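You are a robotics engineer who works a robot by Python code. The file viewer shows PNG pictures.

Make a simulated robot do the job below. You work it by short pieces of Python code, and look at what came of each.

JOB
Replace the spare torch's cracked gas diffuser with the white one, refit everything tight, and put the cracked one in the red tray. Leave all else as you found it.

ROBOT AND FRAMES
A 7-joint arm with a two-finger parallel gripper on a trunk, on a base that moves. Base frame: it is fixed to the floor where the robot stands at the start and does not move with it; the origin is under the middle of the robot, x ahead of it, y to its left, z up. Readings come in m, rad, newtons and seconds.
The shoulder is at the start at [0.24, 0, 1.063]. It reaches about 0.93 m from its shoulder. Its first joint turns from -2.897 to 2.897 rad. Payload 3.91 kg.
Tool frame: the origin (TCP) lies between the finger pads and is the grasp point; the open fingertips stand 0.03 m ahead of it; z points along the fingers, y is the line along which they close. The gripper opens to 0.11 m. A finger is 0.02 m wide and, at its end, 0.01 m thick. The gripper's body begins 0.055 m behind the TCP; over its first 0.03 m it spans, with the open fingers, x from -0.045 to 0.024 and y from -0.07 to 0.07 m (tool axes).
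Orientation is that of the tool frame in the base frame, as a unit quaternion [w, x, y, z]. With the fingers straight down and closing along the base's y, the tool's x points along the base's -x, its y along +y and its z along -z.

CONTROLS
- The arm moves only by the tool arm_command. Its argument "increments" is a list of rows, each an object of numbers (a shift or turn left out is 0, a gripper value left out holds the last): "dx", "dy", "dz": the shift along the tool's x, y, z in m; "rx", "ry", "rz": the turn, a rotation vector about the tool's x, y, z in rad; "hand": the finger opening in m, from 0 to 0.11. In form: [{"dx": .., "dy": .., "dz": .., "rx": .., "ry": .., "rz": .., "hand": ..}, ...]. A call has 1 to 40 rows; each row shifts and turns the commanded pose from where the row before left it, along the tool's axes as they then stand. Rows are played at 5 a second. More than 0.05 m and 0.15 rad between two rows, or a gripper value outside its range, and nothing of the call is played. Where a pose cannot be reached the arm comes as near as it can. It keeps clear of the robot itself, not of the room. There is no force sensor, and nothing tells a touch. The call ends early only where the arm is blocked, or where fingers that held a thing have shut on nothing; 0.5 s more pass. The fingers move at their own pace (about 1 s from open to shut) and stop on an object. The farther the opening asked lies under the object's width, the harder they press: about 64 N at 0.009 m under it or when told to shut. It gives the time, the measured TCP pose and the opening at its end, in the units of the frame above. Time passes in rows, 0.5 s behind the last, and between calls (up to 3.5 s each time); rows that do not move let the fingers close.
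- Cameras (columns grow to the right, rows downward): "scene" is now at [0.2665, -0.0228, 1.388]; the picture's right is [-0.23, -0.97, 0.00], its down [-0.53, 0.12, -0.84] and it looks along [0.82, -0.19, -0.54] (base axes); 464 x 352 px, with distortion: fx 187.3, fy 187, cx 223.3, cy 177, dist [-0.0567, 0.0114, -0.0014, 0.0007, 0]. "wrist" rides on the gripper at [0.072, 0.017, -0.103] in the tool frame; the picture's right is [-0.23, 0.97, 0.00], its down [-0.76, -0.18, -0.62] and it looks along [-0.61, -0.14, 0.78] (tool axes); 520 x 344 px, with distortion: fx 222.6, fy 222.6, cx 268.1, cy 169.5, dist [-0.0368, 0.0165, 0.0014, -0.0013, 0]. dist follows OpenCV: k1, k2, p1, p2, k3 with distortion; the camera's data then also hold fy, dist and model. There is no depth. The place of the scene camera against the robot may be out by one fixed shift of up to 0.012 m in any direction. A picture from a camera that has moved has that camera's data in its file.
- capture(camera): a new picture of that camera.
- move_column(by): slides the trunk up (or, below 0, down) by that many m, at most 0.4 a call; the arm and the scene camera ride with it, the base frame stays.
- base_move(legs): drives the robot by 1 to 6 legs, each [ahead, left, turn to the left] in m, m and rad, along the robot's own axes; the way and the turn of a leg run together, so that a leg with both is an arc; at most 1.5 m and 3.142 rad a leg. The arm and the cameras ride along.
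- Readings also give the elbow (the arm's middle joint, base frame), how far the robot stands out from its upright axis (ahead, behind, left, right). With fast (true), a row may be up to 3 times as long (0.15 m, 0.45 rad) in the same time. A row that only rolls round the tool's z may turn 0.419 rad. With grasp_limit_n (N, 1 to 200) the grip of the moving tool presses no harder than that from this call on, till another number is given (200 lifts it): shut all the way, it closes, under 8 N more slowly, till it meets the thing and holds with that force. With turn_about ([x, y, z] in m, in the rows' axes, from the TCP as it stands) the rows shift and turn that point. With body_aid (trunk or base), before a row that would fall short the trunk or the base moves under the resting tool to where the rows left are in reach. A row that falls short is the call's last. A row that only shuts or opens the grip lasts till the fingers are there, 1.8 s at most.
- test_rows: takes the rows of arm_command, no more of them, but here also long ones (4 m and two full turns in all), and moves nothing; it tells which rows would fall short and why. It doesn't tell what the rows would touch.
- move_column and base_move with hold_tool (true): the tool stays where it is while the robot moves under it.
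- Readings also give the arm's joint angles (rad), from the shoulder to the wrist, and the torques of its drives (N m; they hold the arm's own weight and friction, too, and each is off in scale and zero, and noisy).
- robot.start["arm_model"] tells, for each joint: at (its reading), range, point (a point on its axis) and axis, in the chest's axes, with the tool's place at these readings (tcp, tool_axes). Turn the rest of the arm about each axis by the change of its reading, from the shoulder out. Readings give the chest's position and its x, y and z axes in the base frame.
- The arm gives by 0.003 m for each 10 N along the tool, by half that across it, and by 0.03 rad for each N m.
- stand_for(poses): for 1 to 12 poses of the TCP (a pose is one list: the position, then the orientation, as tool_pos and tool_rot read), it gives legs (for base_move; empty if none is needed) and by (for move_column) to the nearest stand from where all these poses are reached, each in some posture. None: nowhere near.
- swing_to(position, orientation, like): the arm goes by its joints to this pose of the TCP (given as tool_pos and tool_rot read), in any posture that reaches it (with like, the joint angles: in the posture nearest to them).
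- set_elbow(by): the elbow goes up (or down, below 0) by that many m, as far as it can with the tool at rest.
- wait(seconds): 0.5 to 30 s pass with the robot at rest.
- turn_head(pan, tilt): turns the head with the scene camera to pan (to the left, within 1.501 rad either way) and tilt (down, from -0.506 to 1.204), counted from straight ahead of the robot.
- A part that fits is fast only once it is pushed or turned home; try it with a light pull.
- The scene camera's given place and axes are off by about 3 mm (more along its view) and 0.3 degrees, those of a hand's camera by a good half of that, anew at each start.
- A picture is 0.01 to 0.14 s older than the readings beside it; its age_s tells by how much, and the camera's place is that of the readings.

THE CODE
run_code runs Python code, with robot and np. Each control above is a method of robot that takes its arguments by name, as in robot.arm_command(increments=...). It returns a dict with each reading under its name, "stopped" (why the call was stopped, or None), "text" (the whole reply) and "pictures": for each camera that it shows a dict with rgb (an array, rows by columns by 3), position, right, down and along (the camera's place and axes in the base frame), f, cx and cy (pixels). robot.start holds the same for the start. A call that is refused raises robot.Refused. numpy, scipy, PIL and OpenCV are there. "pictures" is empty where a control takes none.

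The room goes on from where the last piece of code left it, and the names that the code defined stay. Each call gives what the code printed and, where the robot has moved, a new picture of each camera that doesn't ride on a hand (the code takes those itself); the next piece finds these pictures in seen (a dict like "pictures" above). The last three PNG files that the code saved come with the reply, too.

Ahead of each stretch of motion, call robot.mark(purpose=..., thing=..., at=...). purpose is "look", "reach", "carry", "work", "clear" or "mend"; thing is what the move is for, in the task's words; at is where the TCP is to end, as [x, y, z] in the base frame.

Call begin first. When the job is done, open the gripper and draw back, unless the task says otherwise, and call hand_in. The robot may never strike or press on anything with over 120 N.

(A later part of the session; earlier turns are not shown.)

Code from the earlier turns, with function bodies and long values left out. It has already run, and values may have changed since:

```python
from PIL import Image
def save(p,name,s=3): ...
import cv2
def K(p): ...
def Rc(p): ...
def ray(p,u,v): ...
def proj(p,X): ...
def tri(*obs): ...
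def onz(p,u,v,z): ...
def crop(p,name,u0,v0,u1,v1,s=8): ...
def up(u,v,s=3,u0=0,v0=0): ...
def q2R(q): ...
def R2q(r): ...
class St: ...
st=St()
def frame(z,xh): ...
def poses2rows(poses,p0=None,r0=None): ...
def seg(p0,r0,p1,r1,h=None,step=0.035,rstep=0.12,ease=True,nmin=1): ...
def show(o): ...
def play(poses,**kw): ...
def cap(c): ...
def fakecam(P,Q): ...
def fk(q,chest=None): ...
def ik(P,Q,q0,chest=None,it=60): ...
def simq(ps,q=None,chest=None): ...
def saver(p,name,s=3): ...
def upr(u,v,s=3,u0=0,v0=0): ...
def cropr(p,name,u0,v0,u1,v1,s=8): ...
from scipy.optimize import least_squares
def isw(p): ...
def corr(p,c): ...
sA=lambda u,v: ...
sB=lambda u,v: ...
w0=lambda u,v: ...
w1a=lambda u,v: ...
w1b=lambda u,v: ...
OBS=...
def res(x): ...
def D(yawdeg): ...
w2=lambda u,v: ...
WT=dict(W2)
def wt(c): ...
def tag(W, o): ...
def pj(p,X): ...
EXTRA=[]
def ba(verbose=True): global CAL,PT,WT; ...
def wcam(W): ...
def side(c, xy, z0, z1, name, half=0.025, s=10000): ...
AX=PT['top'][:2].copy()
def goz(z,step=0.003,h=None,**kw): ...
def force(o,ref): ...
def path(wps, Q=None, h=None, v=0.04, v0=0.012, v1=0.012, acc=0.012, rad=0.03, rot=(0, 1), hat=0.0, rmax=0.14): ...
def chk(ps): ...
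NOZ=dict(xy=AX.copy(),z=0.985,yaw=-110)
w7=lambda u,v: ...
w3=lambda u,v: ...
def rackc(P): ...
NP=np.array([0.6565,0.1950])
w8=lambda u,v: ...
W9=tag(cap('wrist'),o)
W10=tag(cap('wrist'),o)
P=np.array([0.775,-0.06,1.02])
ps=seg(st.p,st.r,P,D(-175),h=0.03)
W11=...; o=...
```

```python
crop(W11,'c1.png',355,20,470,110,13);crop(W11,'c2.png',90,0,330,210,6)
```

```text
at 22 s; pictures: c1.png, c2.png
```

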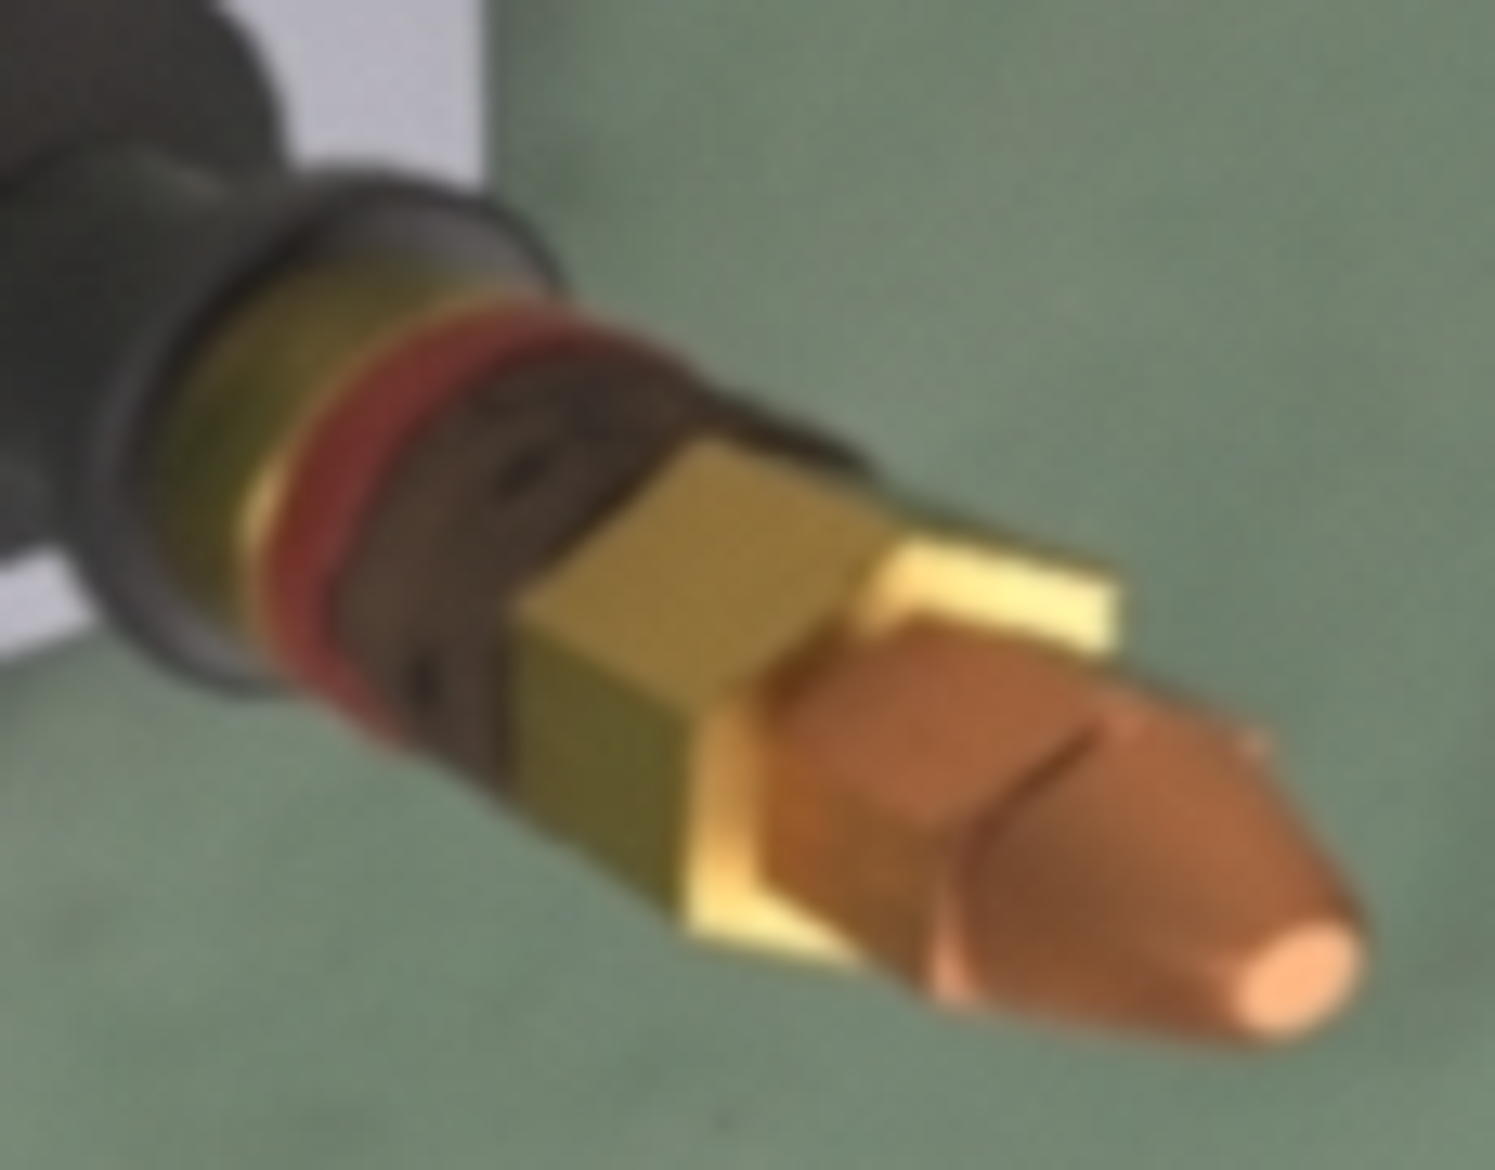

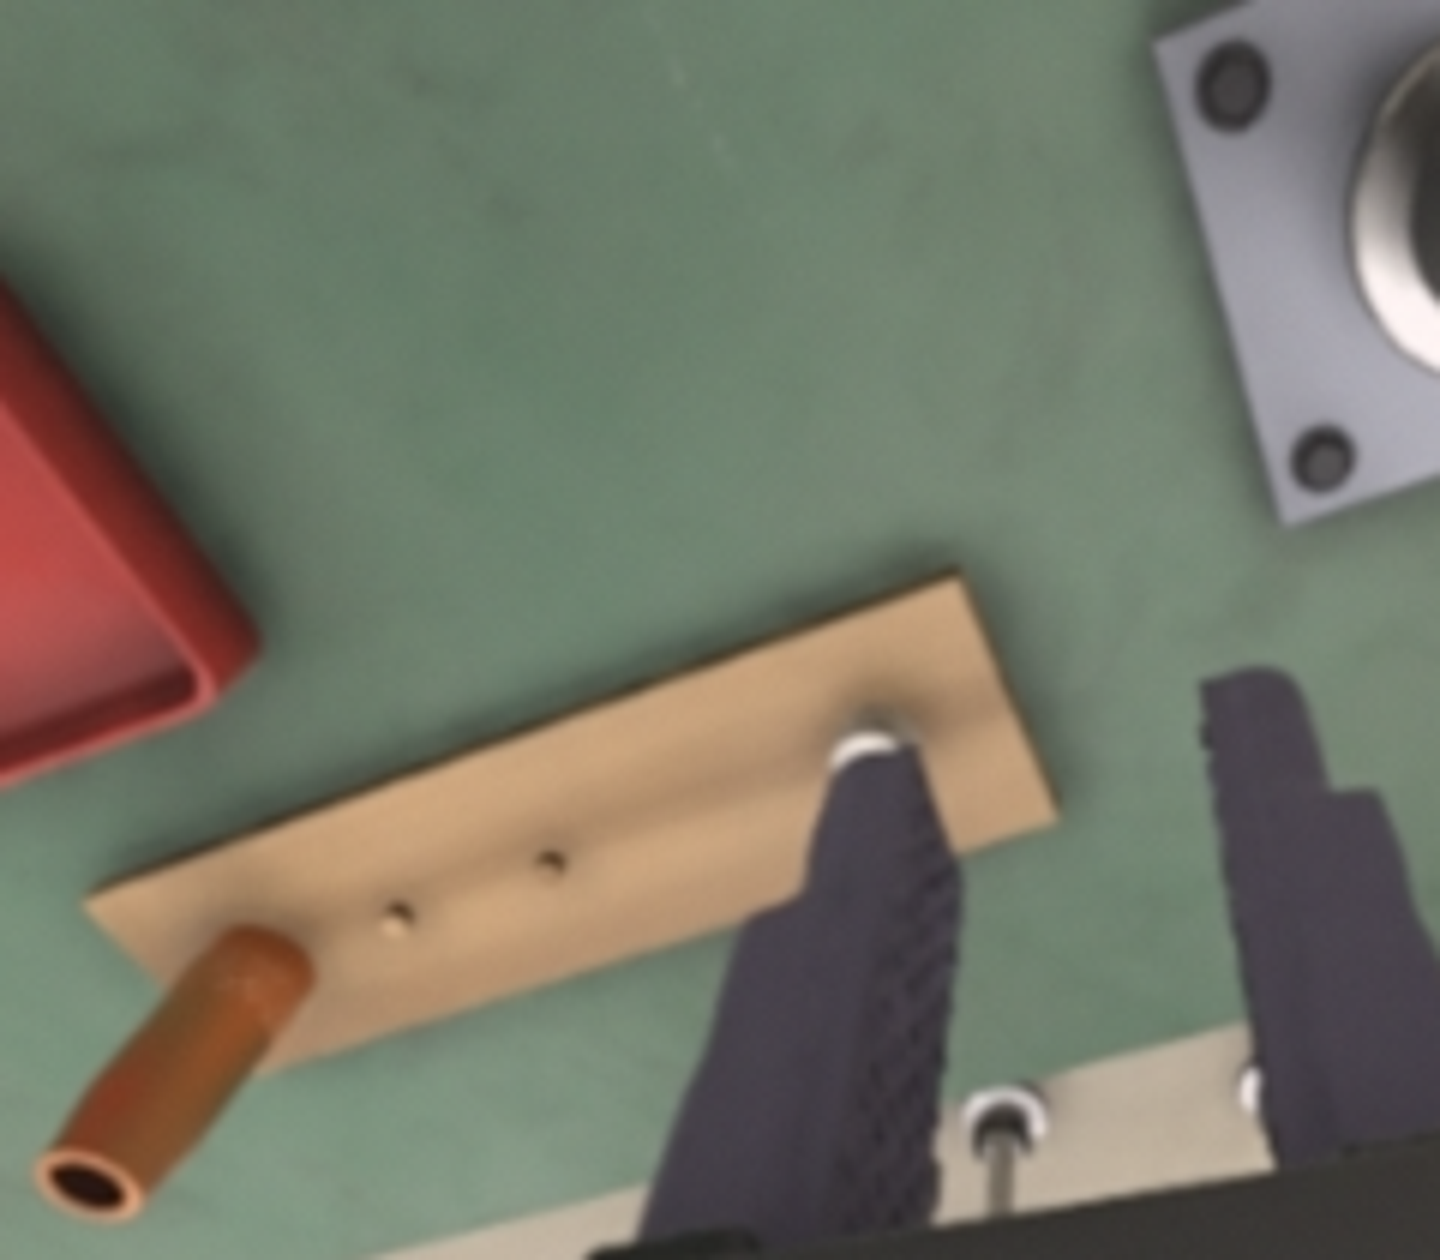

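```python
w11=lambda u,v:(W11,*up(u,v,6,90,0));w11a=lambda u,v:(W11,*up(u,v,13,355,20));w10=lambda u,v:(W10,*up(u,v,9,230,60));w9=lambda u,v:(W9,*up(u,v,6,170,40))
OBS['bFL']+=[w11(1233,86),(W10,*up(1400,368))];OBS['bNL']+=[w11(1323,459),(W10,*up(1251,482))];OBS['bFR'].append((W10,*up(1499,465)))
OBS['rFR']+=[w11(959,573),w10(1343,629)];OBS['rNR'].append(w11(1061,820));OBS['rFL']+=[w11(81,903),w9(685,8)];OBS['rNL'].append(w9(187,395))
OBS['tiptop']=[w2(1052,931),w11a(1297,978)]
OBS['peg2']=[w11(397,923),w10(136,135),w9(802,760),w0(1249,291)]
OBS['peg3']=[w11(549,869),w10(465,347),w0(1058,355)]
OBS['white'].append(w10(1055,736))
OBS['noztop']=[w11(89,1185),(W10,*up(533,211))]
EXTRA.append(lambda P:(P['tiptop']-P['top'])[:2]/.0003)
ba()
c=wcam(W11);AX2=PT['tiptop'][:2]
def hexv(xy,af,ph,k,z): a=ph+k*np.pi/3;return np.r_[xy+af/np.sqrt(3)*np.array([np.cos(a),np.sin(a)]),z]
def f(x):
    af1,ph1,zb,zt,af2,ph2,z2=x;r=[]
    for k,uv in [(0,(697,708)),(1,(683,935)),(-1,(905,532)),(-2,(1122,585))]: r+=list(pj(c,hexv(AX2,af1,ph1,k,zt))-w11a(*uv)[1:])
    for k,uv in [(0,(515,605)),(-1,(703,432))]: r+=list(pj(c,hexv(AX2,af1,ph1,k,zb))-w11a(*uv)[1:])
    for k,uv in [(0,(765,720)),(1,(755,885)),(-1,(915,610))]: r+=list(pj(c,hexv(AX2,af2,ph2,k,zt))-w11a(*uv)[1:])
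    for k,uv in [(0,(945,830)),(1,(932,1000)),(-1,(1105,695)),(-2,(1268,738))]: r+=list(pj(c,hexv(AX2,af2,ph2,k,z2))-w11a(*uv)[1:])
    return r
s=least_squares(f,[.017,np.radians(55),.97,.99,.012,np.radians(55),1.01]);print(s.x,np.degrees(s.x[[1,5]]),np.round(s.fun,1))
```

```text
[ 0.0144  0.0065 -0.001  -0.0005  0.0029 -0.0019 -0.0015  0.0003  0.0006
  0.0017 -0.0001  0.0026 -0.0004  0.0007] chi2 42.65098493188974 dof 109
bNL [ 0.7535 -0.1149  0.8113] [0.0004 0.0004 0.0009]
bNR [ 0.7719 -0.2073  0.8113] [0.0006 0.0006 0.0009]
bFL [ 0.8263 -0.1001  0.8113] [0.0004 0.0004 0.0009]
bFR [ 0.8447 -0.1924  0.8112] [0.0005 0.0005 0.0009]
white [ 0.6999 -0.0009  0.8274] [0.0005 0.0007 0.0011]
rNR [ 0.6692 -0.0424  0.8103] [0.0005 0.0004 0.0009]
rFR [ 0.7387 -0.0282  0.8102] [0.0004 0.0005 0.0008]
hole [0.6775 0.0972 0.8107] [0.0022 0.0009 0.003 ]
cBL [ 0.8595 -0.0596  0.8026] [0.0025 0.0013 0.0027]
cBR [ 0.9409 -0.4715  0.8026] [0.0035 0.0022 0.0027]
cTR [ 1.0927 -0.4439  1.0631] [0.0117 0.0047 0.0029]
top [ 0.7991 -0.1536  1.022 ] [0.0004 0.0004 0.0007]
dia [ 0.9778 -0.4136  0.8463] [0.0186 0.0077 0.0131]
ring [ 1.0251 -0.2256  1.0246] [0.0072 0.001  0.0025]
ring2 [ 0.9946 -0.1955  0.979 ] [0.0067 0.001  0.003 ]
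br [ 1.075  -0.4282  1.0222] [0.0126 0.0048 0.0039]
five [ 0.9254 -0.0626  0.911 ] [0.0042 0.0017 0.0028]
tNR [ 0.7009 -0.6772  0.7995] [0.0024 0.0044 0.0026]
rFL [0.6847 0.2368 0.8102] [0.0004 0.0004 0.0008]
rNL [0.6157 0.2224 0.8102] [0.0005 0.0004 0.0009]
peg1 [0.6565 0.195  0.8159] [0.0006 0.0006 0.0017]
tiptop [ 0.7991 -0.1536  1.0202] [0.0004 0.0005 0.0009]
peg2 [0.6668 0.146  0.8166] [0.0004 0.0004 0.0008]
peg3 [0.6767 0.0971 0.8149] [0.0005 0.0005 0.001 ]
noztop [0.6571 0.1941 0.9013] [0.0006 0.0005 0.0011]
[0.017  1.2371 0.9761 0.9939 0.0116 1.2371 1.008 ] [70.8787 70.8787] [-0.1  0.4  0.4 -0.5  0.9 -0.2  0.2 -0.5 -0.3  0.1 -0.   0.5 -0.4  0.7
 -0.1 -0.6 -0.3 -0.4 -0.2  0.2 -0.3 -0.6  0.7  0.3 -0.1 -0.2]
at 22 s; pictures: none, as the robot has not moved
```

```python
AX=PT['tiptop'][:2].copy()
P=np.r_[AX,1.056]
ps=path([[0.787,-0.105,1.064],P],Q=D(-288.5),h=0.028,rad=0.04,rot=(0,1),rmax=0.145)
if chk(ps):
    robot.mark(purpose='reach',thing='contact tip',at=[*AX,1.027])
    o=play(ps);W12=tag(cap('wrist'),o);crop(W12,'c1.png',200,0,340,160,8)
    print(pj(wcam(W12),np.array([PT[k] for k in('tiptop','bNL','bNR','bFR','bFL')])))
```

```text
14 rows: every row is in reach
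t 25.0 stopped None pos [0.7993, -0.1522, 1.057] rot [0.002, -0.582, 0.813, 0.0] gap 0.0295
  q [0.972, 1.997, -1.573, 1.318, -1.155, 1.67, 2.267] tau [0.34, 18.24, 8.35, -2.45, -0.12, -0.17, -0.08] chest [0.1396, -0.0002, 1.062]
  err(tool mm) [-1.3809  0.268  -1.    ] rot err [ 0.0023 -0.0032  0.0053]
[[267.3344 125.1788]
 [308.5792  63.4986]
 [263.6302   6.1373]
 [226.0238  50.3514]
 [271.4174  97.5068]]
at 25 s; pictures: scene, c1.png
```

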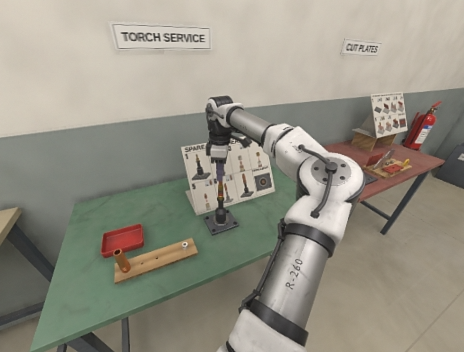

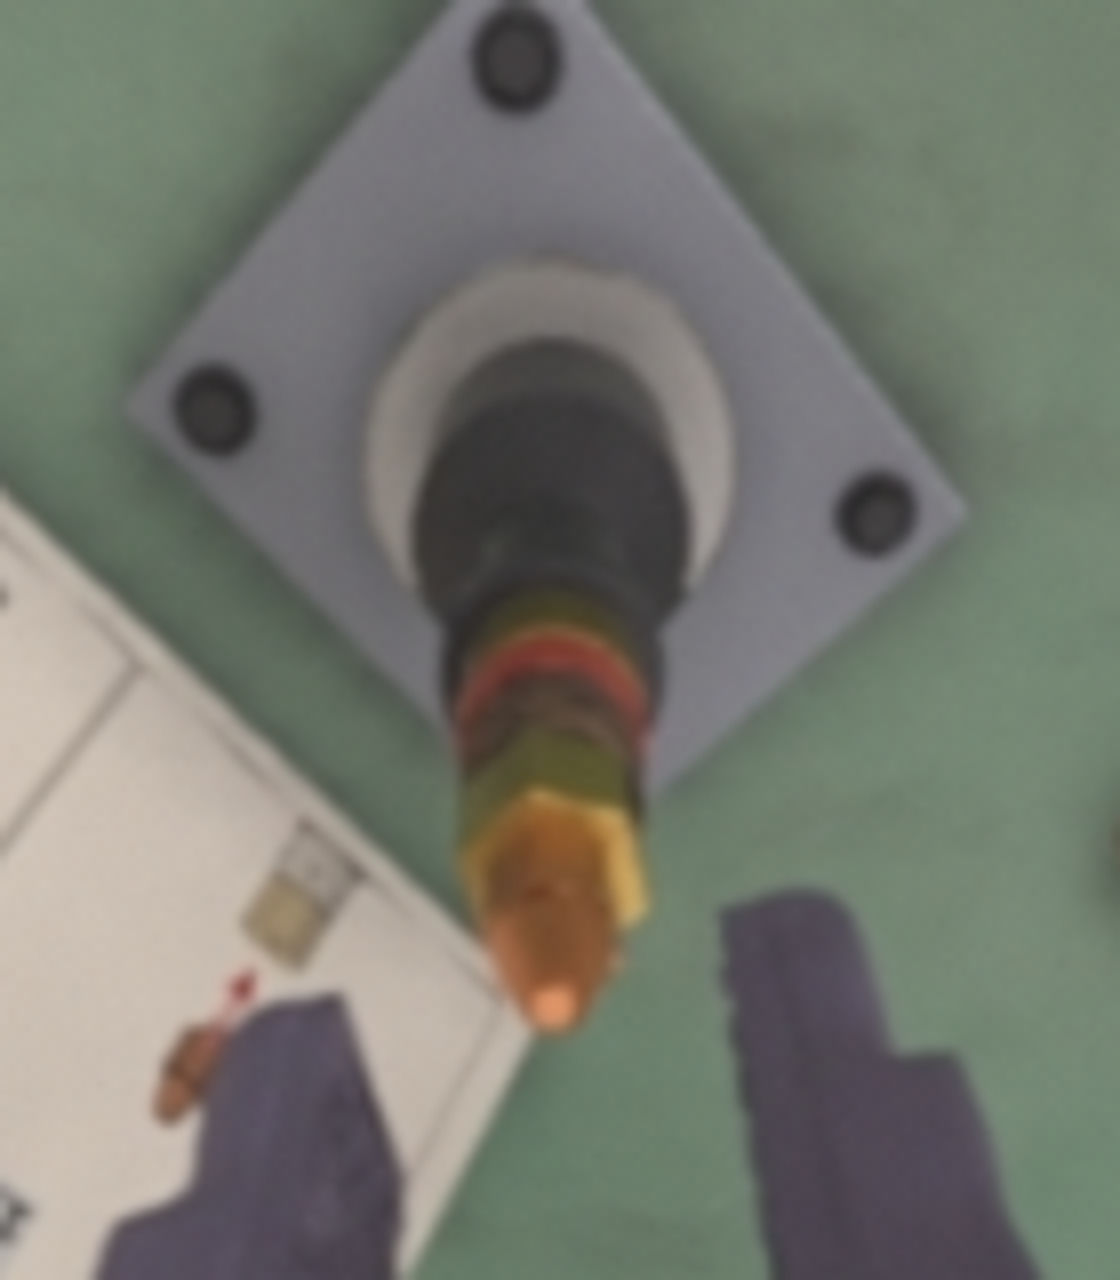

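```python
w12=lambda u,v:(W12,*up(u,v,8,200,0))
OBS['tiptop'].append(w12(554,1008));OBS['bNL'].append(w12(877,515));OBS['bNR'].append(w12(517,59));OBS['bFR'].append(w12(215,411))
ba(False);print(PT['tiptop'],PT['top']);AX=PT['tiptop'][:2].copy()
print('in tool',W12['Qf'].inv().apply(PT['tiptop']-W12['Pf']),W12['Pf'])
o=play(seg(st.p,st.r,np.r_[AX,1.0275],st.r,step=0.012));W13=tag(cap('wrist'),o);ref=o
crop(W13,'c1.png',215,70,325,190,9)
print(pj(wcam(W13),PT['tiptop']))
```

```text
[ 0.0144  0.0066 -0.0008 -0.0004  0.0026 -0.0019 -0.0015  0.0001  0.0006
  0.0013  0.0003  0.0025 -0.0004  0.0007] chi2 45.77450679756865 dof 117
[ 0.7989 -0.1534  1.0202] [ 0.7989 -0.1534  1.022 ]
in tool [ 0.0007 -0.0001  0.0368] [ 0.7989 -0.1528  1.057 ]
t 26.2 stopped None pos [0.7993, -0.1538, 1.0268] rot [0.002, -0.583, 0.812, 0.0] gap 0.0295
  q [0.984, 1.962, -1.599, 1.363, -1.182, 1.621, 2.279] tau [-0.04, 17.72, 8.74, -2.35, -0.19, -0.14, -0.06] chest [0.1396, -0.0002, 1.062]
  err(tool mm) [ 0.2673 -0.5119  0.7   ] rot err [ 0.0023 -0.0032  0.0025]
[269.7284 151.8062]
at 26 s; pictures: scene, c1.png
```

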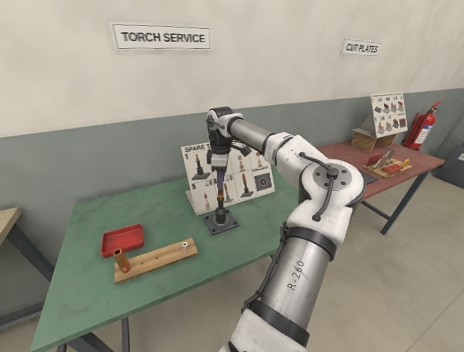

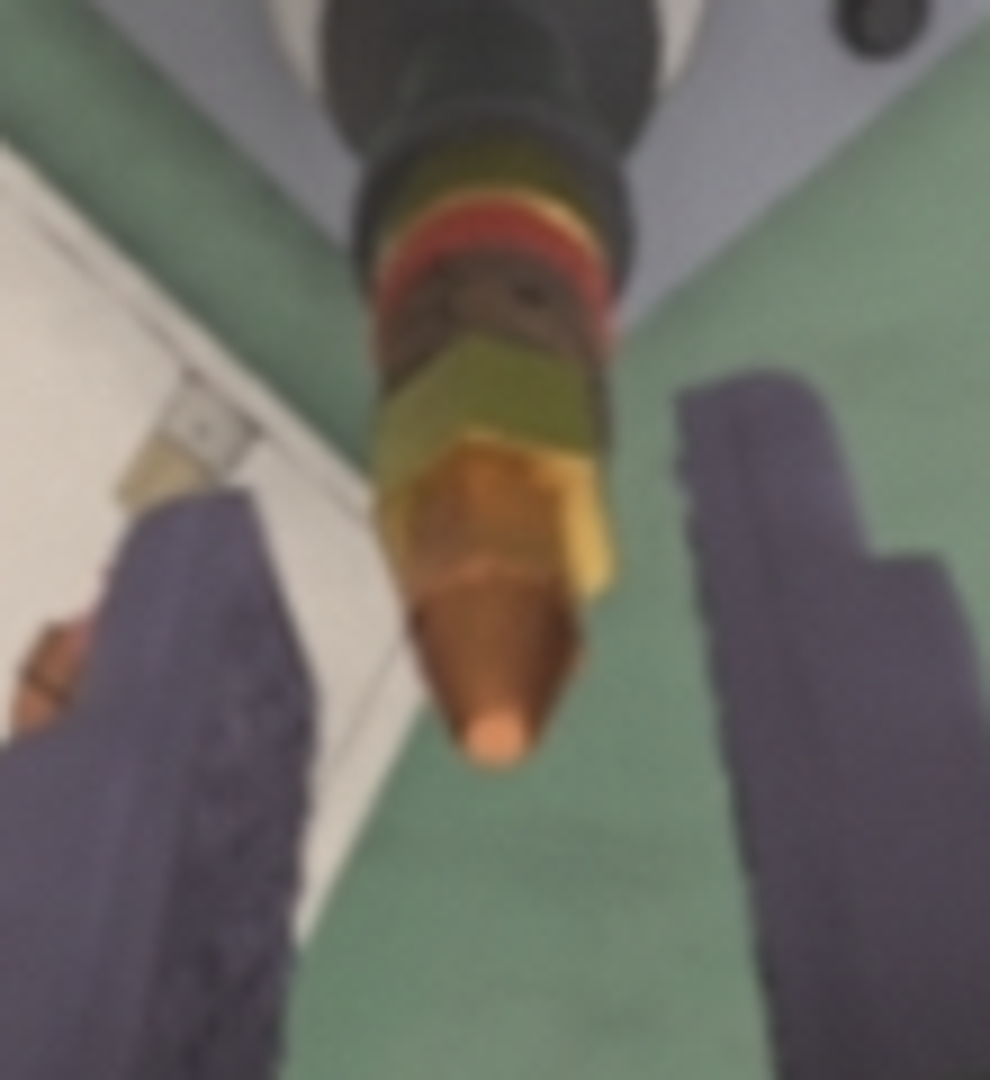

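```python
st.yaw=-288.5
def turn(dyaw,dz=0.0,step=20,h=None,xy=None,first=None,**kw):
    n=int(np.ceil(abs(dyaw)/step));ts=np.arange(1,n+1)/n
    if first: ts=np.r_[first/abs(dyaw),first/abs(dyaw)+ts*(1-first/abs(dyaw))]
    p0=st.p.copy();p1=np.r_[p0[:2] if xy is None else xy,p0[2]+dz]
    o=play([(p0+(p1-p0)*t,D(st.yaw+dyaw*t),h) for t in ts],**kw);st.yaw+=dyaw;print('  yaw',st.yaw);return o
def look(o,name='c1.png'):
    W=tag(cap('wrist'),o);crop(W,name,215,70,325,190,8);return W
o=play([(st.p,st.r,0.0)]);W14=look(o);print(force(o,ref))
robot.mark(purpose='work',thing='contact tip',at=st.p.tolist())
o=turn(60,0.0002,step=12);W15=look(o,'c2.png');print(force(o,ref))
```

```text
t 27.0 stopped None pos [0.7991, -0.1541, 1.027] rot [0.001, -0.583, 0.812, 0.001] gap 0.0105
  q [0.984, 1.963, -1.597, 1.361, -1.18, 1.625, 2.279] tau [-0.26, 18.1, 8.91, -3.01, -0.26, -0.26, -0.06] chest [0.1395, -0.0002, 1.062]
  err(tool mm) [ 0.6152 -0.4175  0.5   ] rot err [-0.0005 -0.0028  0.0025]
[ 2.53 -0.55  1.19  0.08  0.37  0.  ]
t 28.4 stopped None pos [0.7998, -0.1528, 1.0278] rot [-0.002, 0.912, -0.409, 0.001] gap 0.0105
  q [0.983, 1.894, -1.511, 1.36, -1.262, 1.689, 1.248] tau [1.2, 16.77, 7.48, -1.38, -0.09, 0.79, -0.14] chest [0.1398, -0.0, 1.062]
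  err(tool mm) [ 0.1593 -1.0616 -0.1   ] rot err [ 0.0045  0.0002 -0.0033]
  yaw -228.5
[-5.72 -0.63 -2.53 -0.15 -0.27  0.08]
at 28 s; pictures: scene, c1.png, c2.png
```

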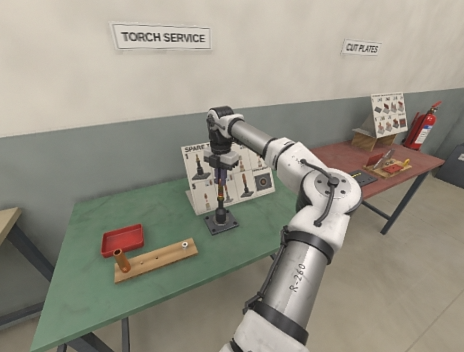

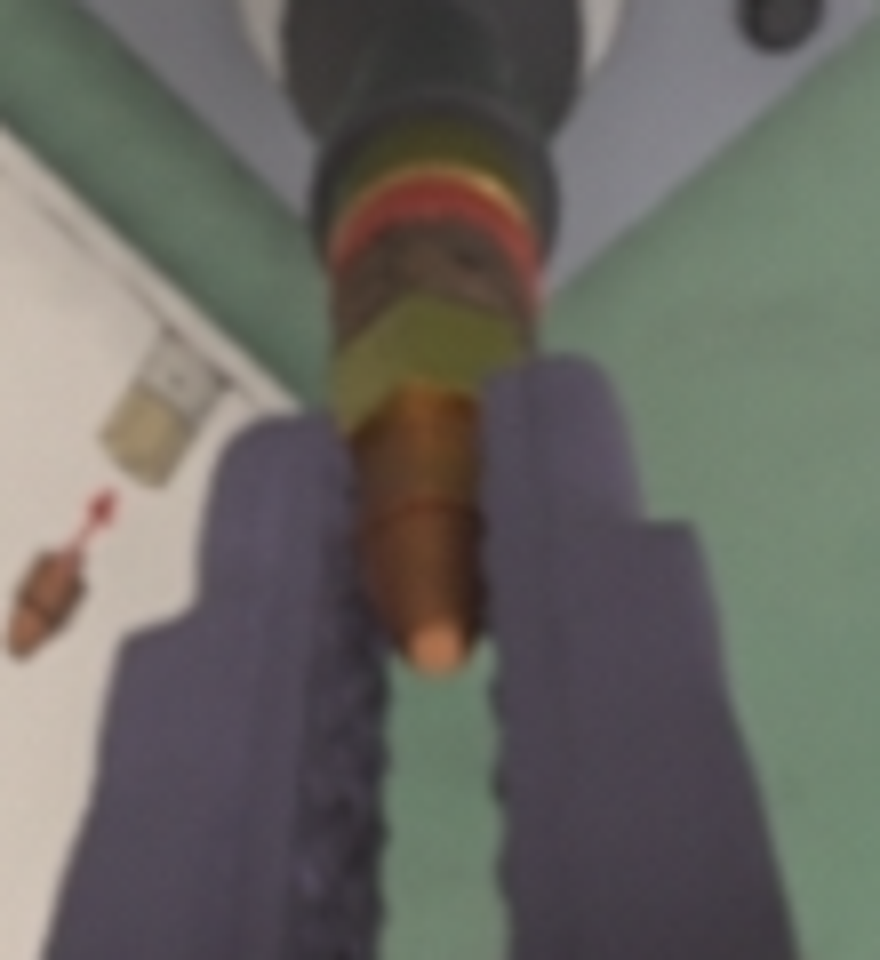

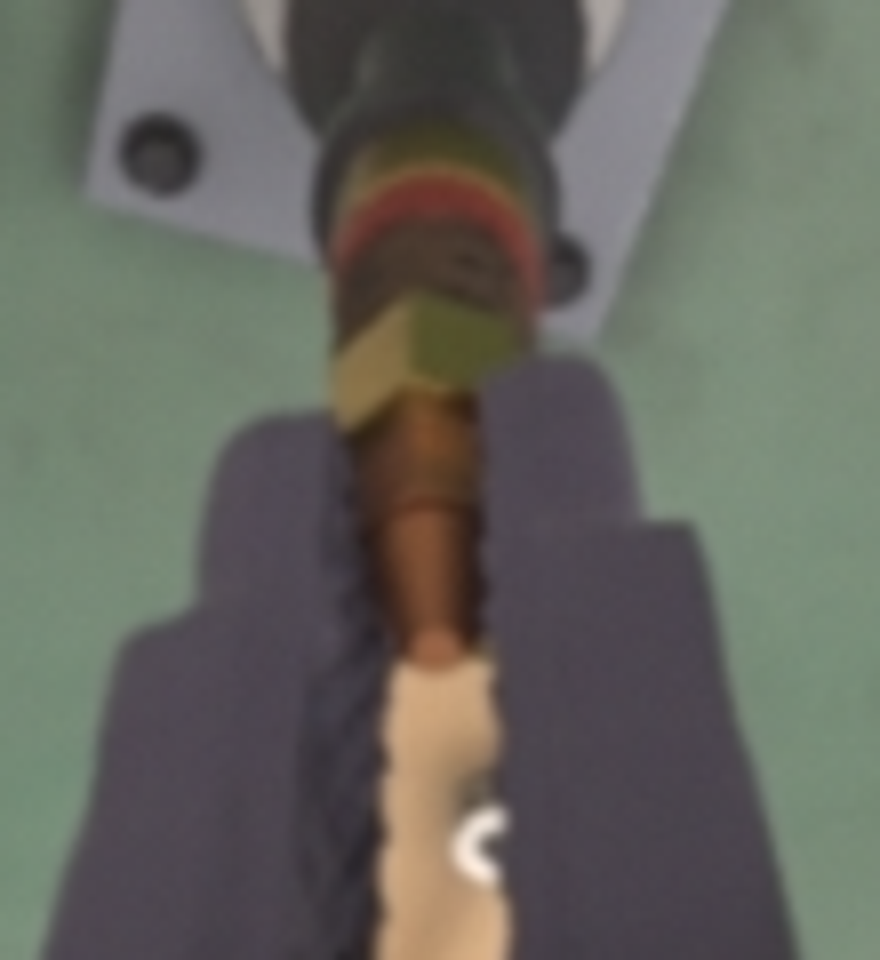

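```python
o=turn(90,0.0028,step=18);W16=look(o,'c2.png');print(force(o,ref))
```

```text
t 29.8 stopped None pos [0.7993, -0.1526, 1.0283] rot [0.0, 0.935, 0.356, 0.001] gap 0.0105
  q [0.972, 1.817, -1.415, 1.36, -1.356, 1.768, -0.298] tau [1.63, 19.63, 10.05, -2.02, -0.43, 0.84, -0.11] chest [0.1401, -0.0001, 1.0618]
  err(tool mm) [ 0.8197 -0.3218  2.2   ] rot err [-0.0007  0.0019 -0.0033]
  yaw -138.5
[-6.22 -1.22  3.96 -0.35 -0.48  0.05]
at 30 s; pictures: scene, c2.png
```

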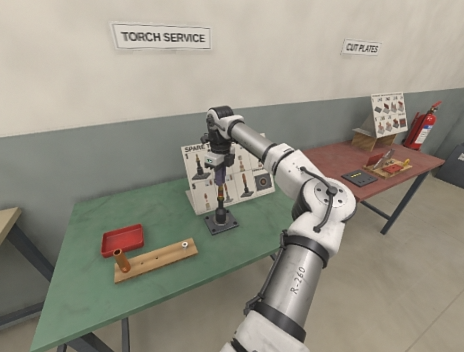

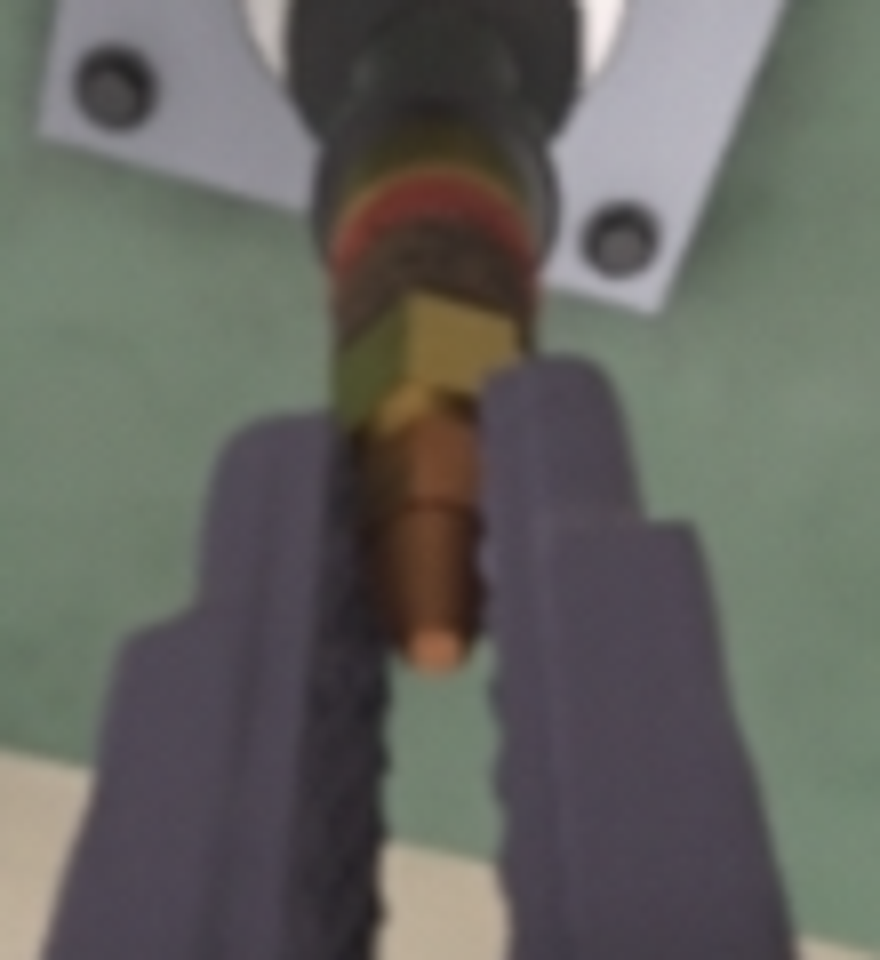

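```python
def strip(Ws,name,box=(248,78,292,160),s=11,g=0.7):
    ims=[]
    for W in Ws:
        a=np.asarray(W['rgb']).astype(np.float32)[box[1]:box[3],box[0]:box[2]];a=cv2.resize(a,None,fx=s,fy=s,interpolation=cv2.INTER_CUBIC)
        ims.append((np.clip((a-25)/170,0,1)**g*255).astype(np.uint8))
    Image.fromarray(np.hstack(ims)).save(name)
strip([W14,W15,W16],'c1.png')
w8x=lambda W,u,v:(W,*up(u,v,8,215,70))
for W,l in [(W15,[(160,154)]),(W16,[(115,88),(621,240)])]:
    print(pj(wcam(W),np.array([PT[k] for k in('bNL','bNR','bFR','bFL')])).round(1).tolist(),[np.round(w8x(W,*k)[1:],1) for k in l])
```

```text
[[283.8, 103.5], [308.9, 34.5], [251.1, 13.4], [234.7, 88.9]] [array([234.6,  88.8])]
[[229.0, 80.6], [292.1, 99.7], [312.3, 46.2], [240.6, 20.7]] [array([228.9,  80.6]), array([292.2,  99.6])]
at 30 s; pictures: c1.png
```

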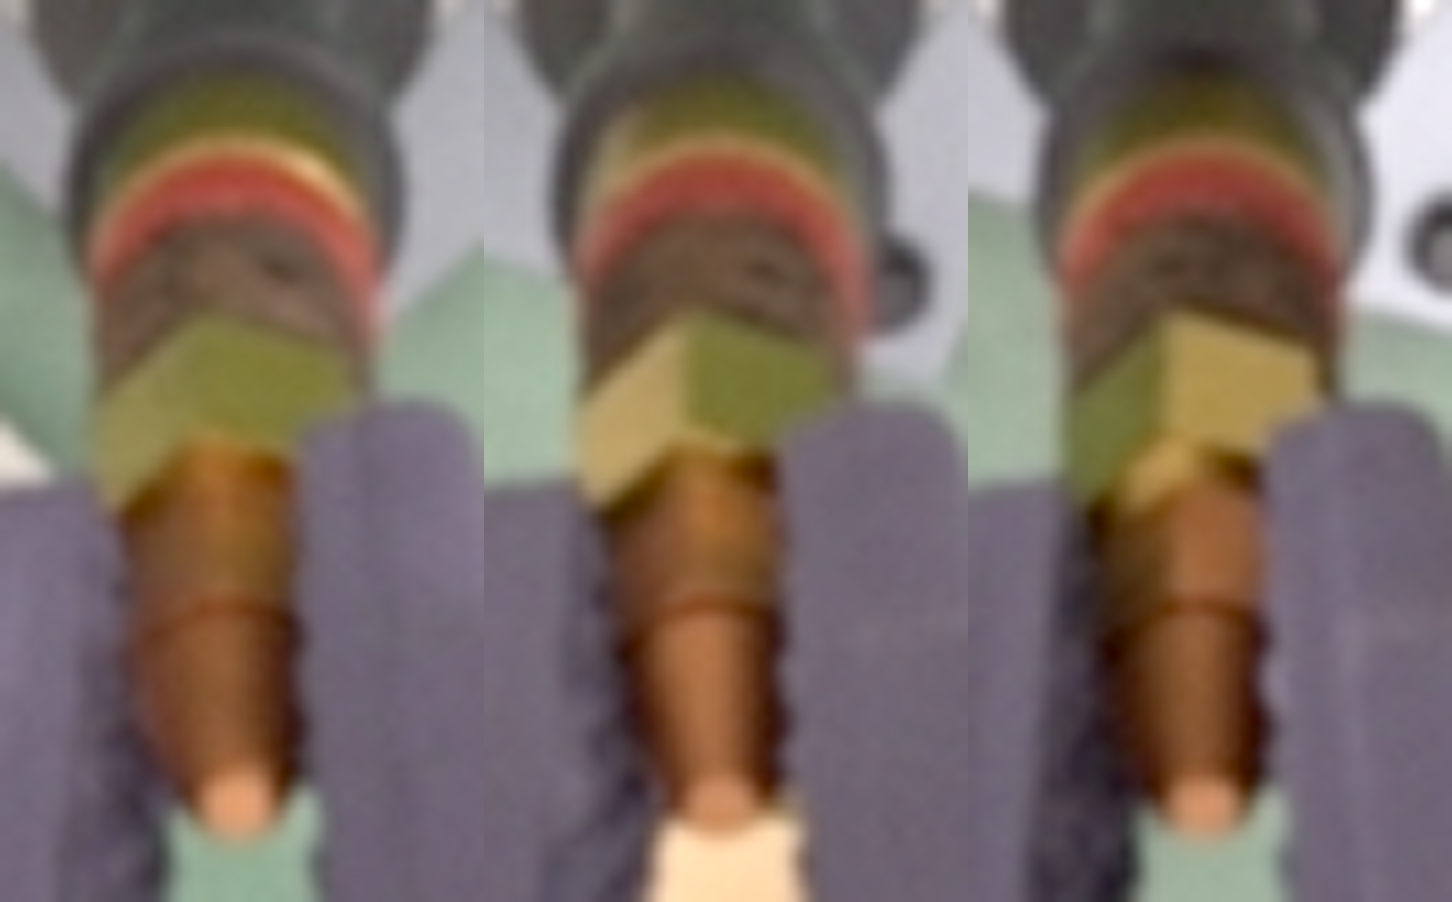

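```python
o=turn(135,0.0007,step=20);W17=look(o,'c2.png');print(force(o,ref));strip([W14,W16,W17],'c1.png')
for W in(W13,W14,W15,W16,W17):print(W['P'],fk(W['o']['joint angles'],W['o']['chest position'])[0],W['position'][2])
```

```text
t 31.7 stopped None pos [0.798, -0.1528, 1.0292] rot [-0.002, 0.028, 1.0, 0.001] gap 0.0105
  q [0.97, 1.794, -1.389, 1.363, -1.384, 1.791, -2.653] tau [1.22, 20.38, 10.77, -2.46, -0.76, 0.14, -0.08] chest [0.1405, -0.0001, 1.0636]
  err(tool mm) [0.9333 0.5281 2.    ] rot err [-0.0019  0.0041 -0.0051]
  yaw -3.5
[-3.01 -1.24  5.21 -0.36 -0.6   0.02]
[ 0.7987 -0.1543  1.0269] [ 0.7988 -0.1538  1.0256] 1.1296
[ 0.7983 -0.1544  1.0277] [ 0.7983 -0.1539  1.027 ] 1.1311
[ 0.7993 -0.1541  1.0283] [ 0.7989 -0.1536  1.0275] 1.1313
[ 0.7996 -0.1532  1.0287] [ 0.7991 -0.1525  1.0283] 1.1321
[ 0.7979 -0.153   1.0297] [ 0.7986 -0.1531  1.0292] 1.1332
at 32 s; pictures: scene, c2.png, c1.png
```

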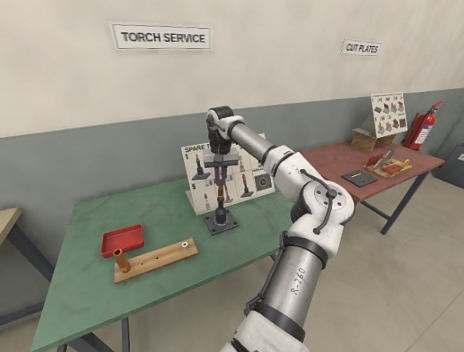

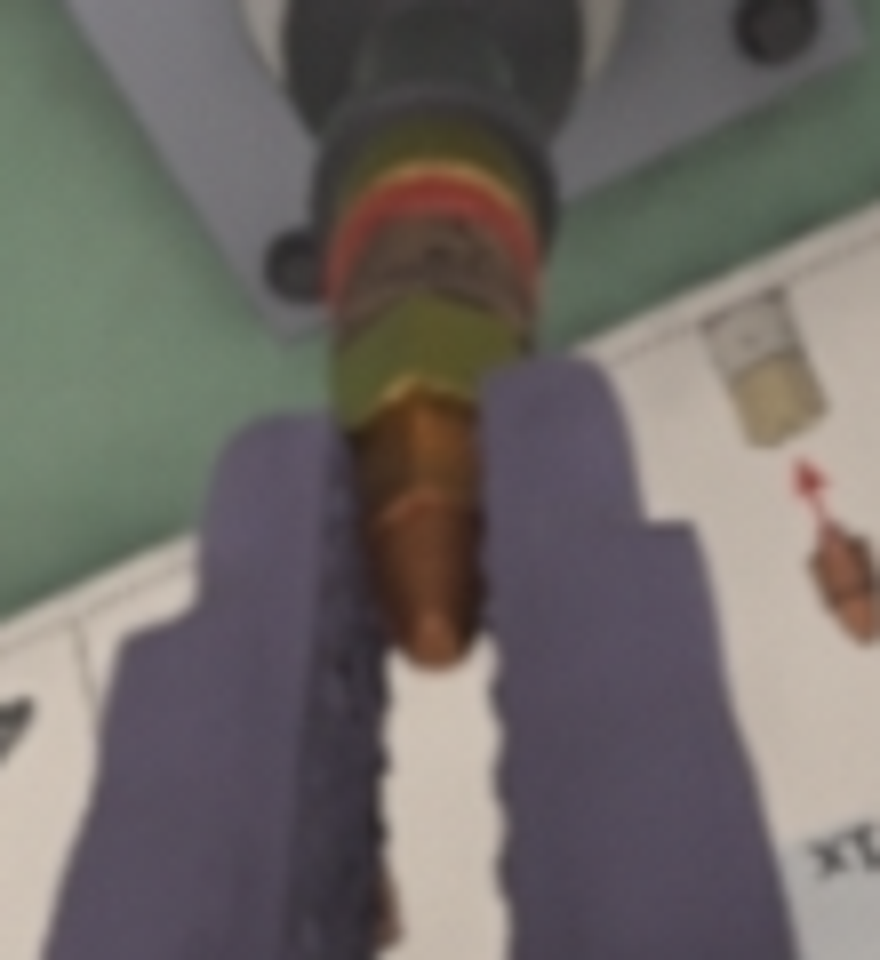

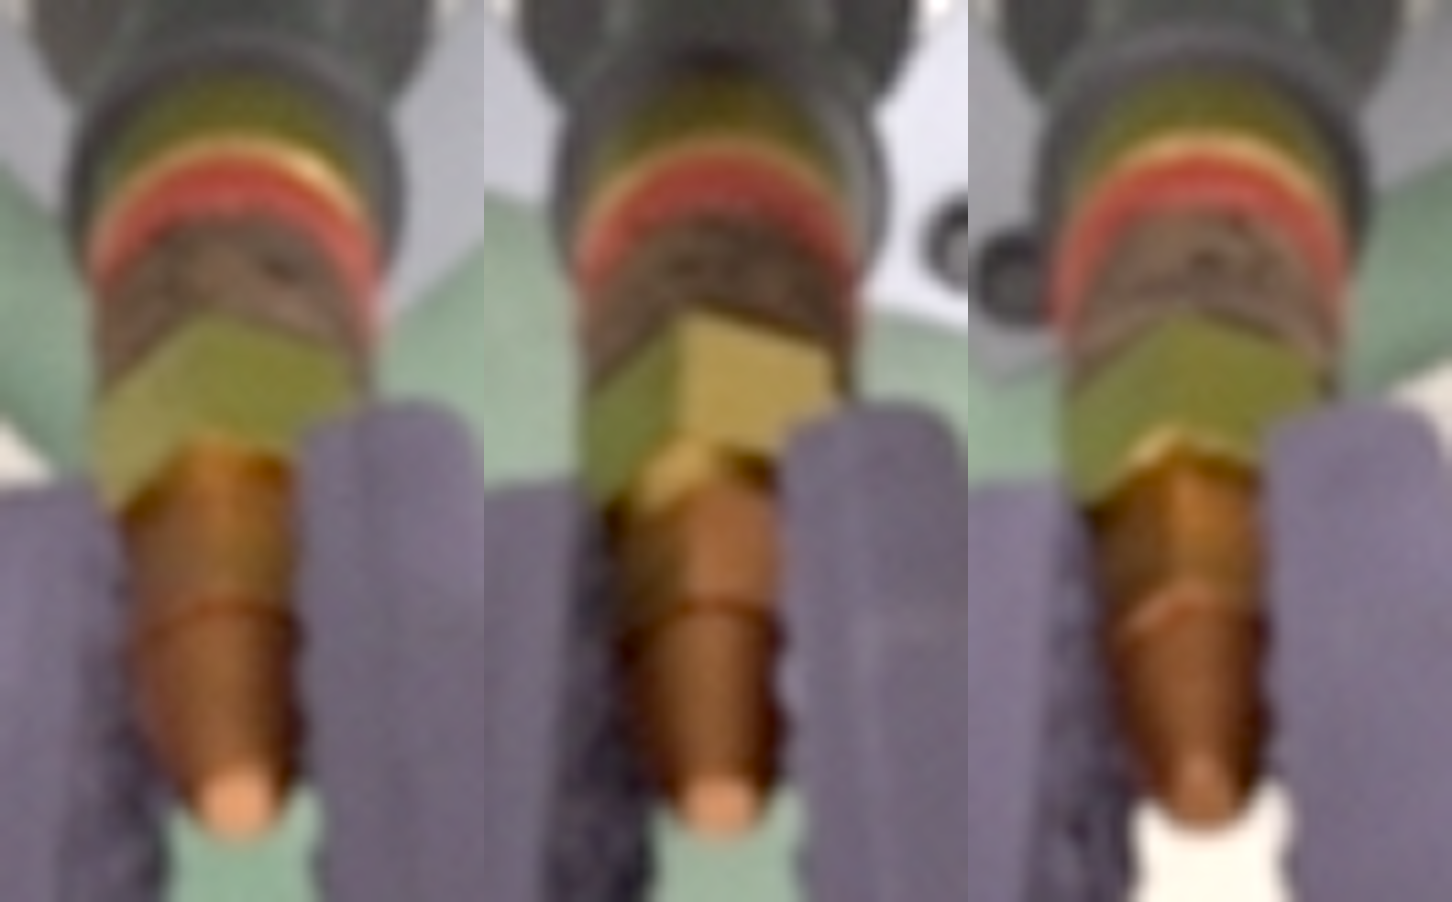

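```python
robot.mark(purpose='reach',thing='tip holder',at=[*AX,1.0115])
o=play([(st.p,st.r,0.032)])
o=turn(-300,1.0115-st.p[2],step=23.5);ref=o;W18=look(o,'c1.png')
```

```text
t 32.5 stopped None pos [0.7989, -0.1546, 1.0312] rot [0.0, 0.032, 1.0, -0.001] gap 0.0316
  q [0.97, 1.798, -1.388, 1.358, -1.382, 1.794, -2.649] tau [-0.38, 18.89, 8.72, -0.9, 0.02, -0.11, -0.02] chest [0.1403, -0.0002, 1.0637]
  err(tool mm) [-0.0749 -1.2136  0.    ] rot err [ 0.002  -0.0001  0.0029]
t 35.7 stopped None pos [0.7971, -0.1527, 1.0118] rot [0.0, -0.472, 0.882, -0.001] gap 0.0316
  q [0.991, 1.937, -1.602, 1.389, -1.204, 1.607, 2.557] tau [-0.27, 17.98, 8.5, -2.67, -0.05, -0.17, -0.03] chest [0.14, -0.0006, 1.0619]
  err(tool mm) [ 0.4227  1.878  -0.3   ] rot err [0.0018 0.0009 0.0034]
  yaw -303.5
at 36 s; pictures: scene, c1.png
```

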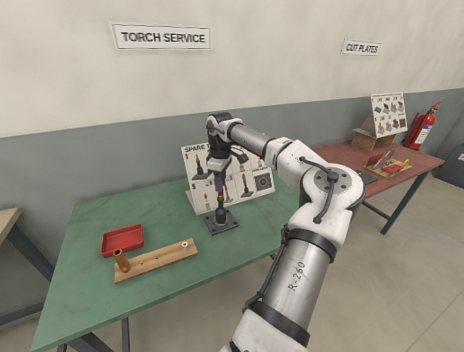

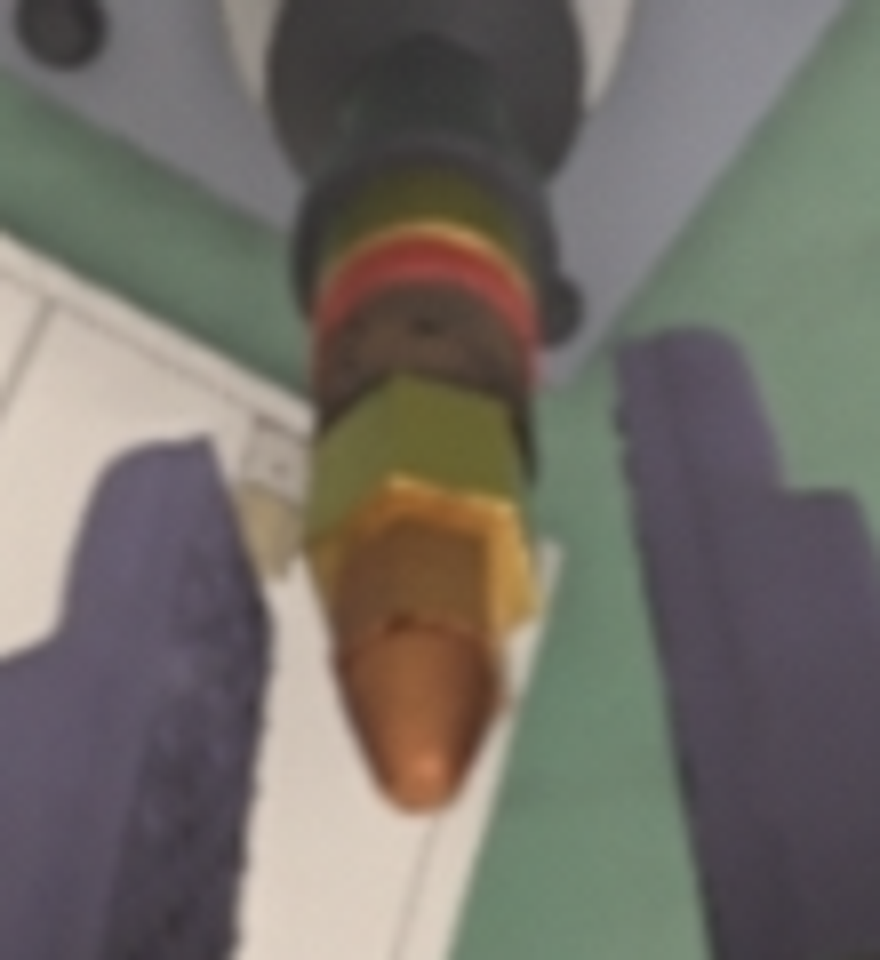

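```python
robot.mark(purpose='work',thing='tip holder',at=[*AX,1.016])
o=play([(st.p,st.r,0.0)]);W19=look(o);print(force(o,ref))
o=turn(105,0.0035,step=21);W20=look(o,'c2.png');print(force(o,ref))
```

```text
t 36.7 stopped None pos [0.7994, -0.1539, 1.0108] rot [0.001, -0.471, 0.882, -0.001] gap 0.0162
  q [0.991, 1.937, -1.602, 1.388, -1.206, 1.606, 2.559] tau [-0.55, 17.59, 8.74, -1.81, 0.27, 0.34, -0.08] chest [0.1402, -0.0008, 1.0619]
  err(tool mm) [ 0.1539 -0.7023  0.7   ] rot err [ 0.0027 -0.0008  0.0051]
[-2.84  1.19  0.06 -0.11  0.    0.05]
t 38.2 stopped None pos [0.7992, -0.1534, 1.0116] rot [-0.001, 0.987, -0.163, -0.001] gap 0.0162
  q [0.984, 1.833, -1.475, 1.382, -1.328, 1.709, 0.752] tau [0.48, 20.98, 11.92, -1.6, 0.03, 0.31, -0.09] chest [0.1417, -0.0, 1.0615]
  err(tool mm) [ 0.2902 -0.0803  3.4   ] rot err [ 0.0017 -0.0023  0.0045]
  yaw -198.5
[-8.07  1.35  6.9  -0.34 -1.16  0.06]
at 38 s; pictures: scene, c1.png, c2.png
```

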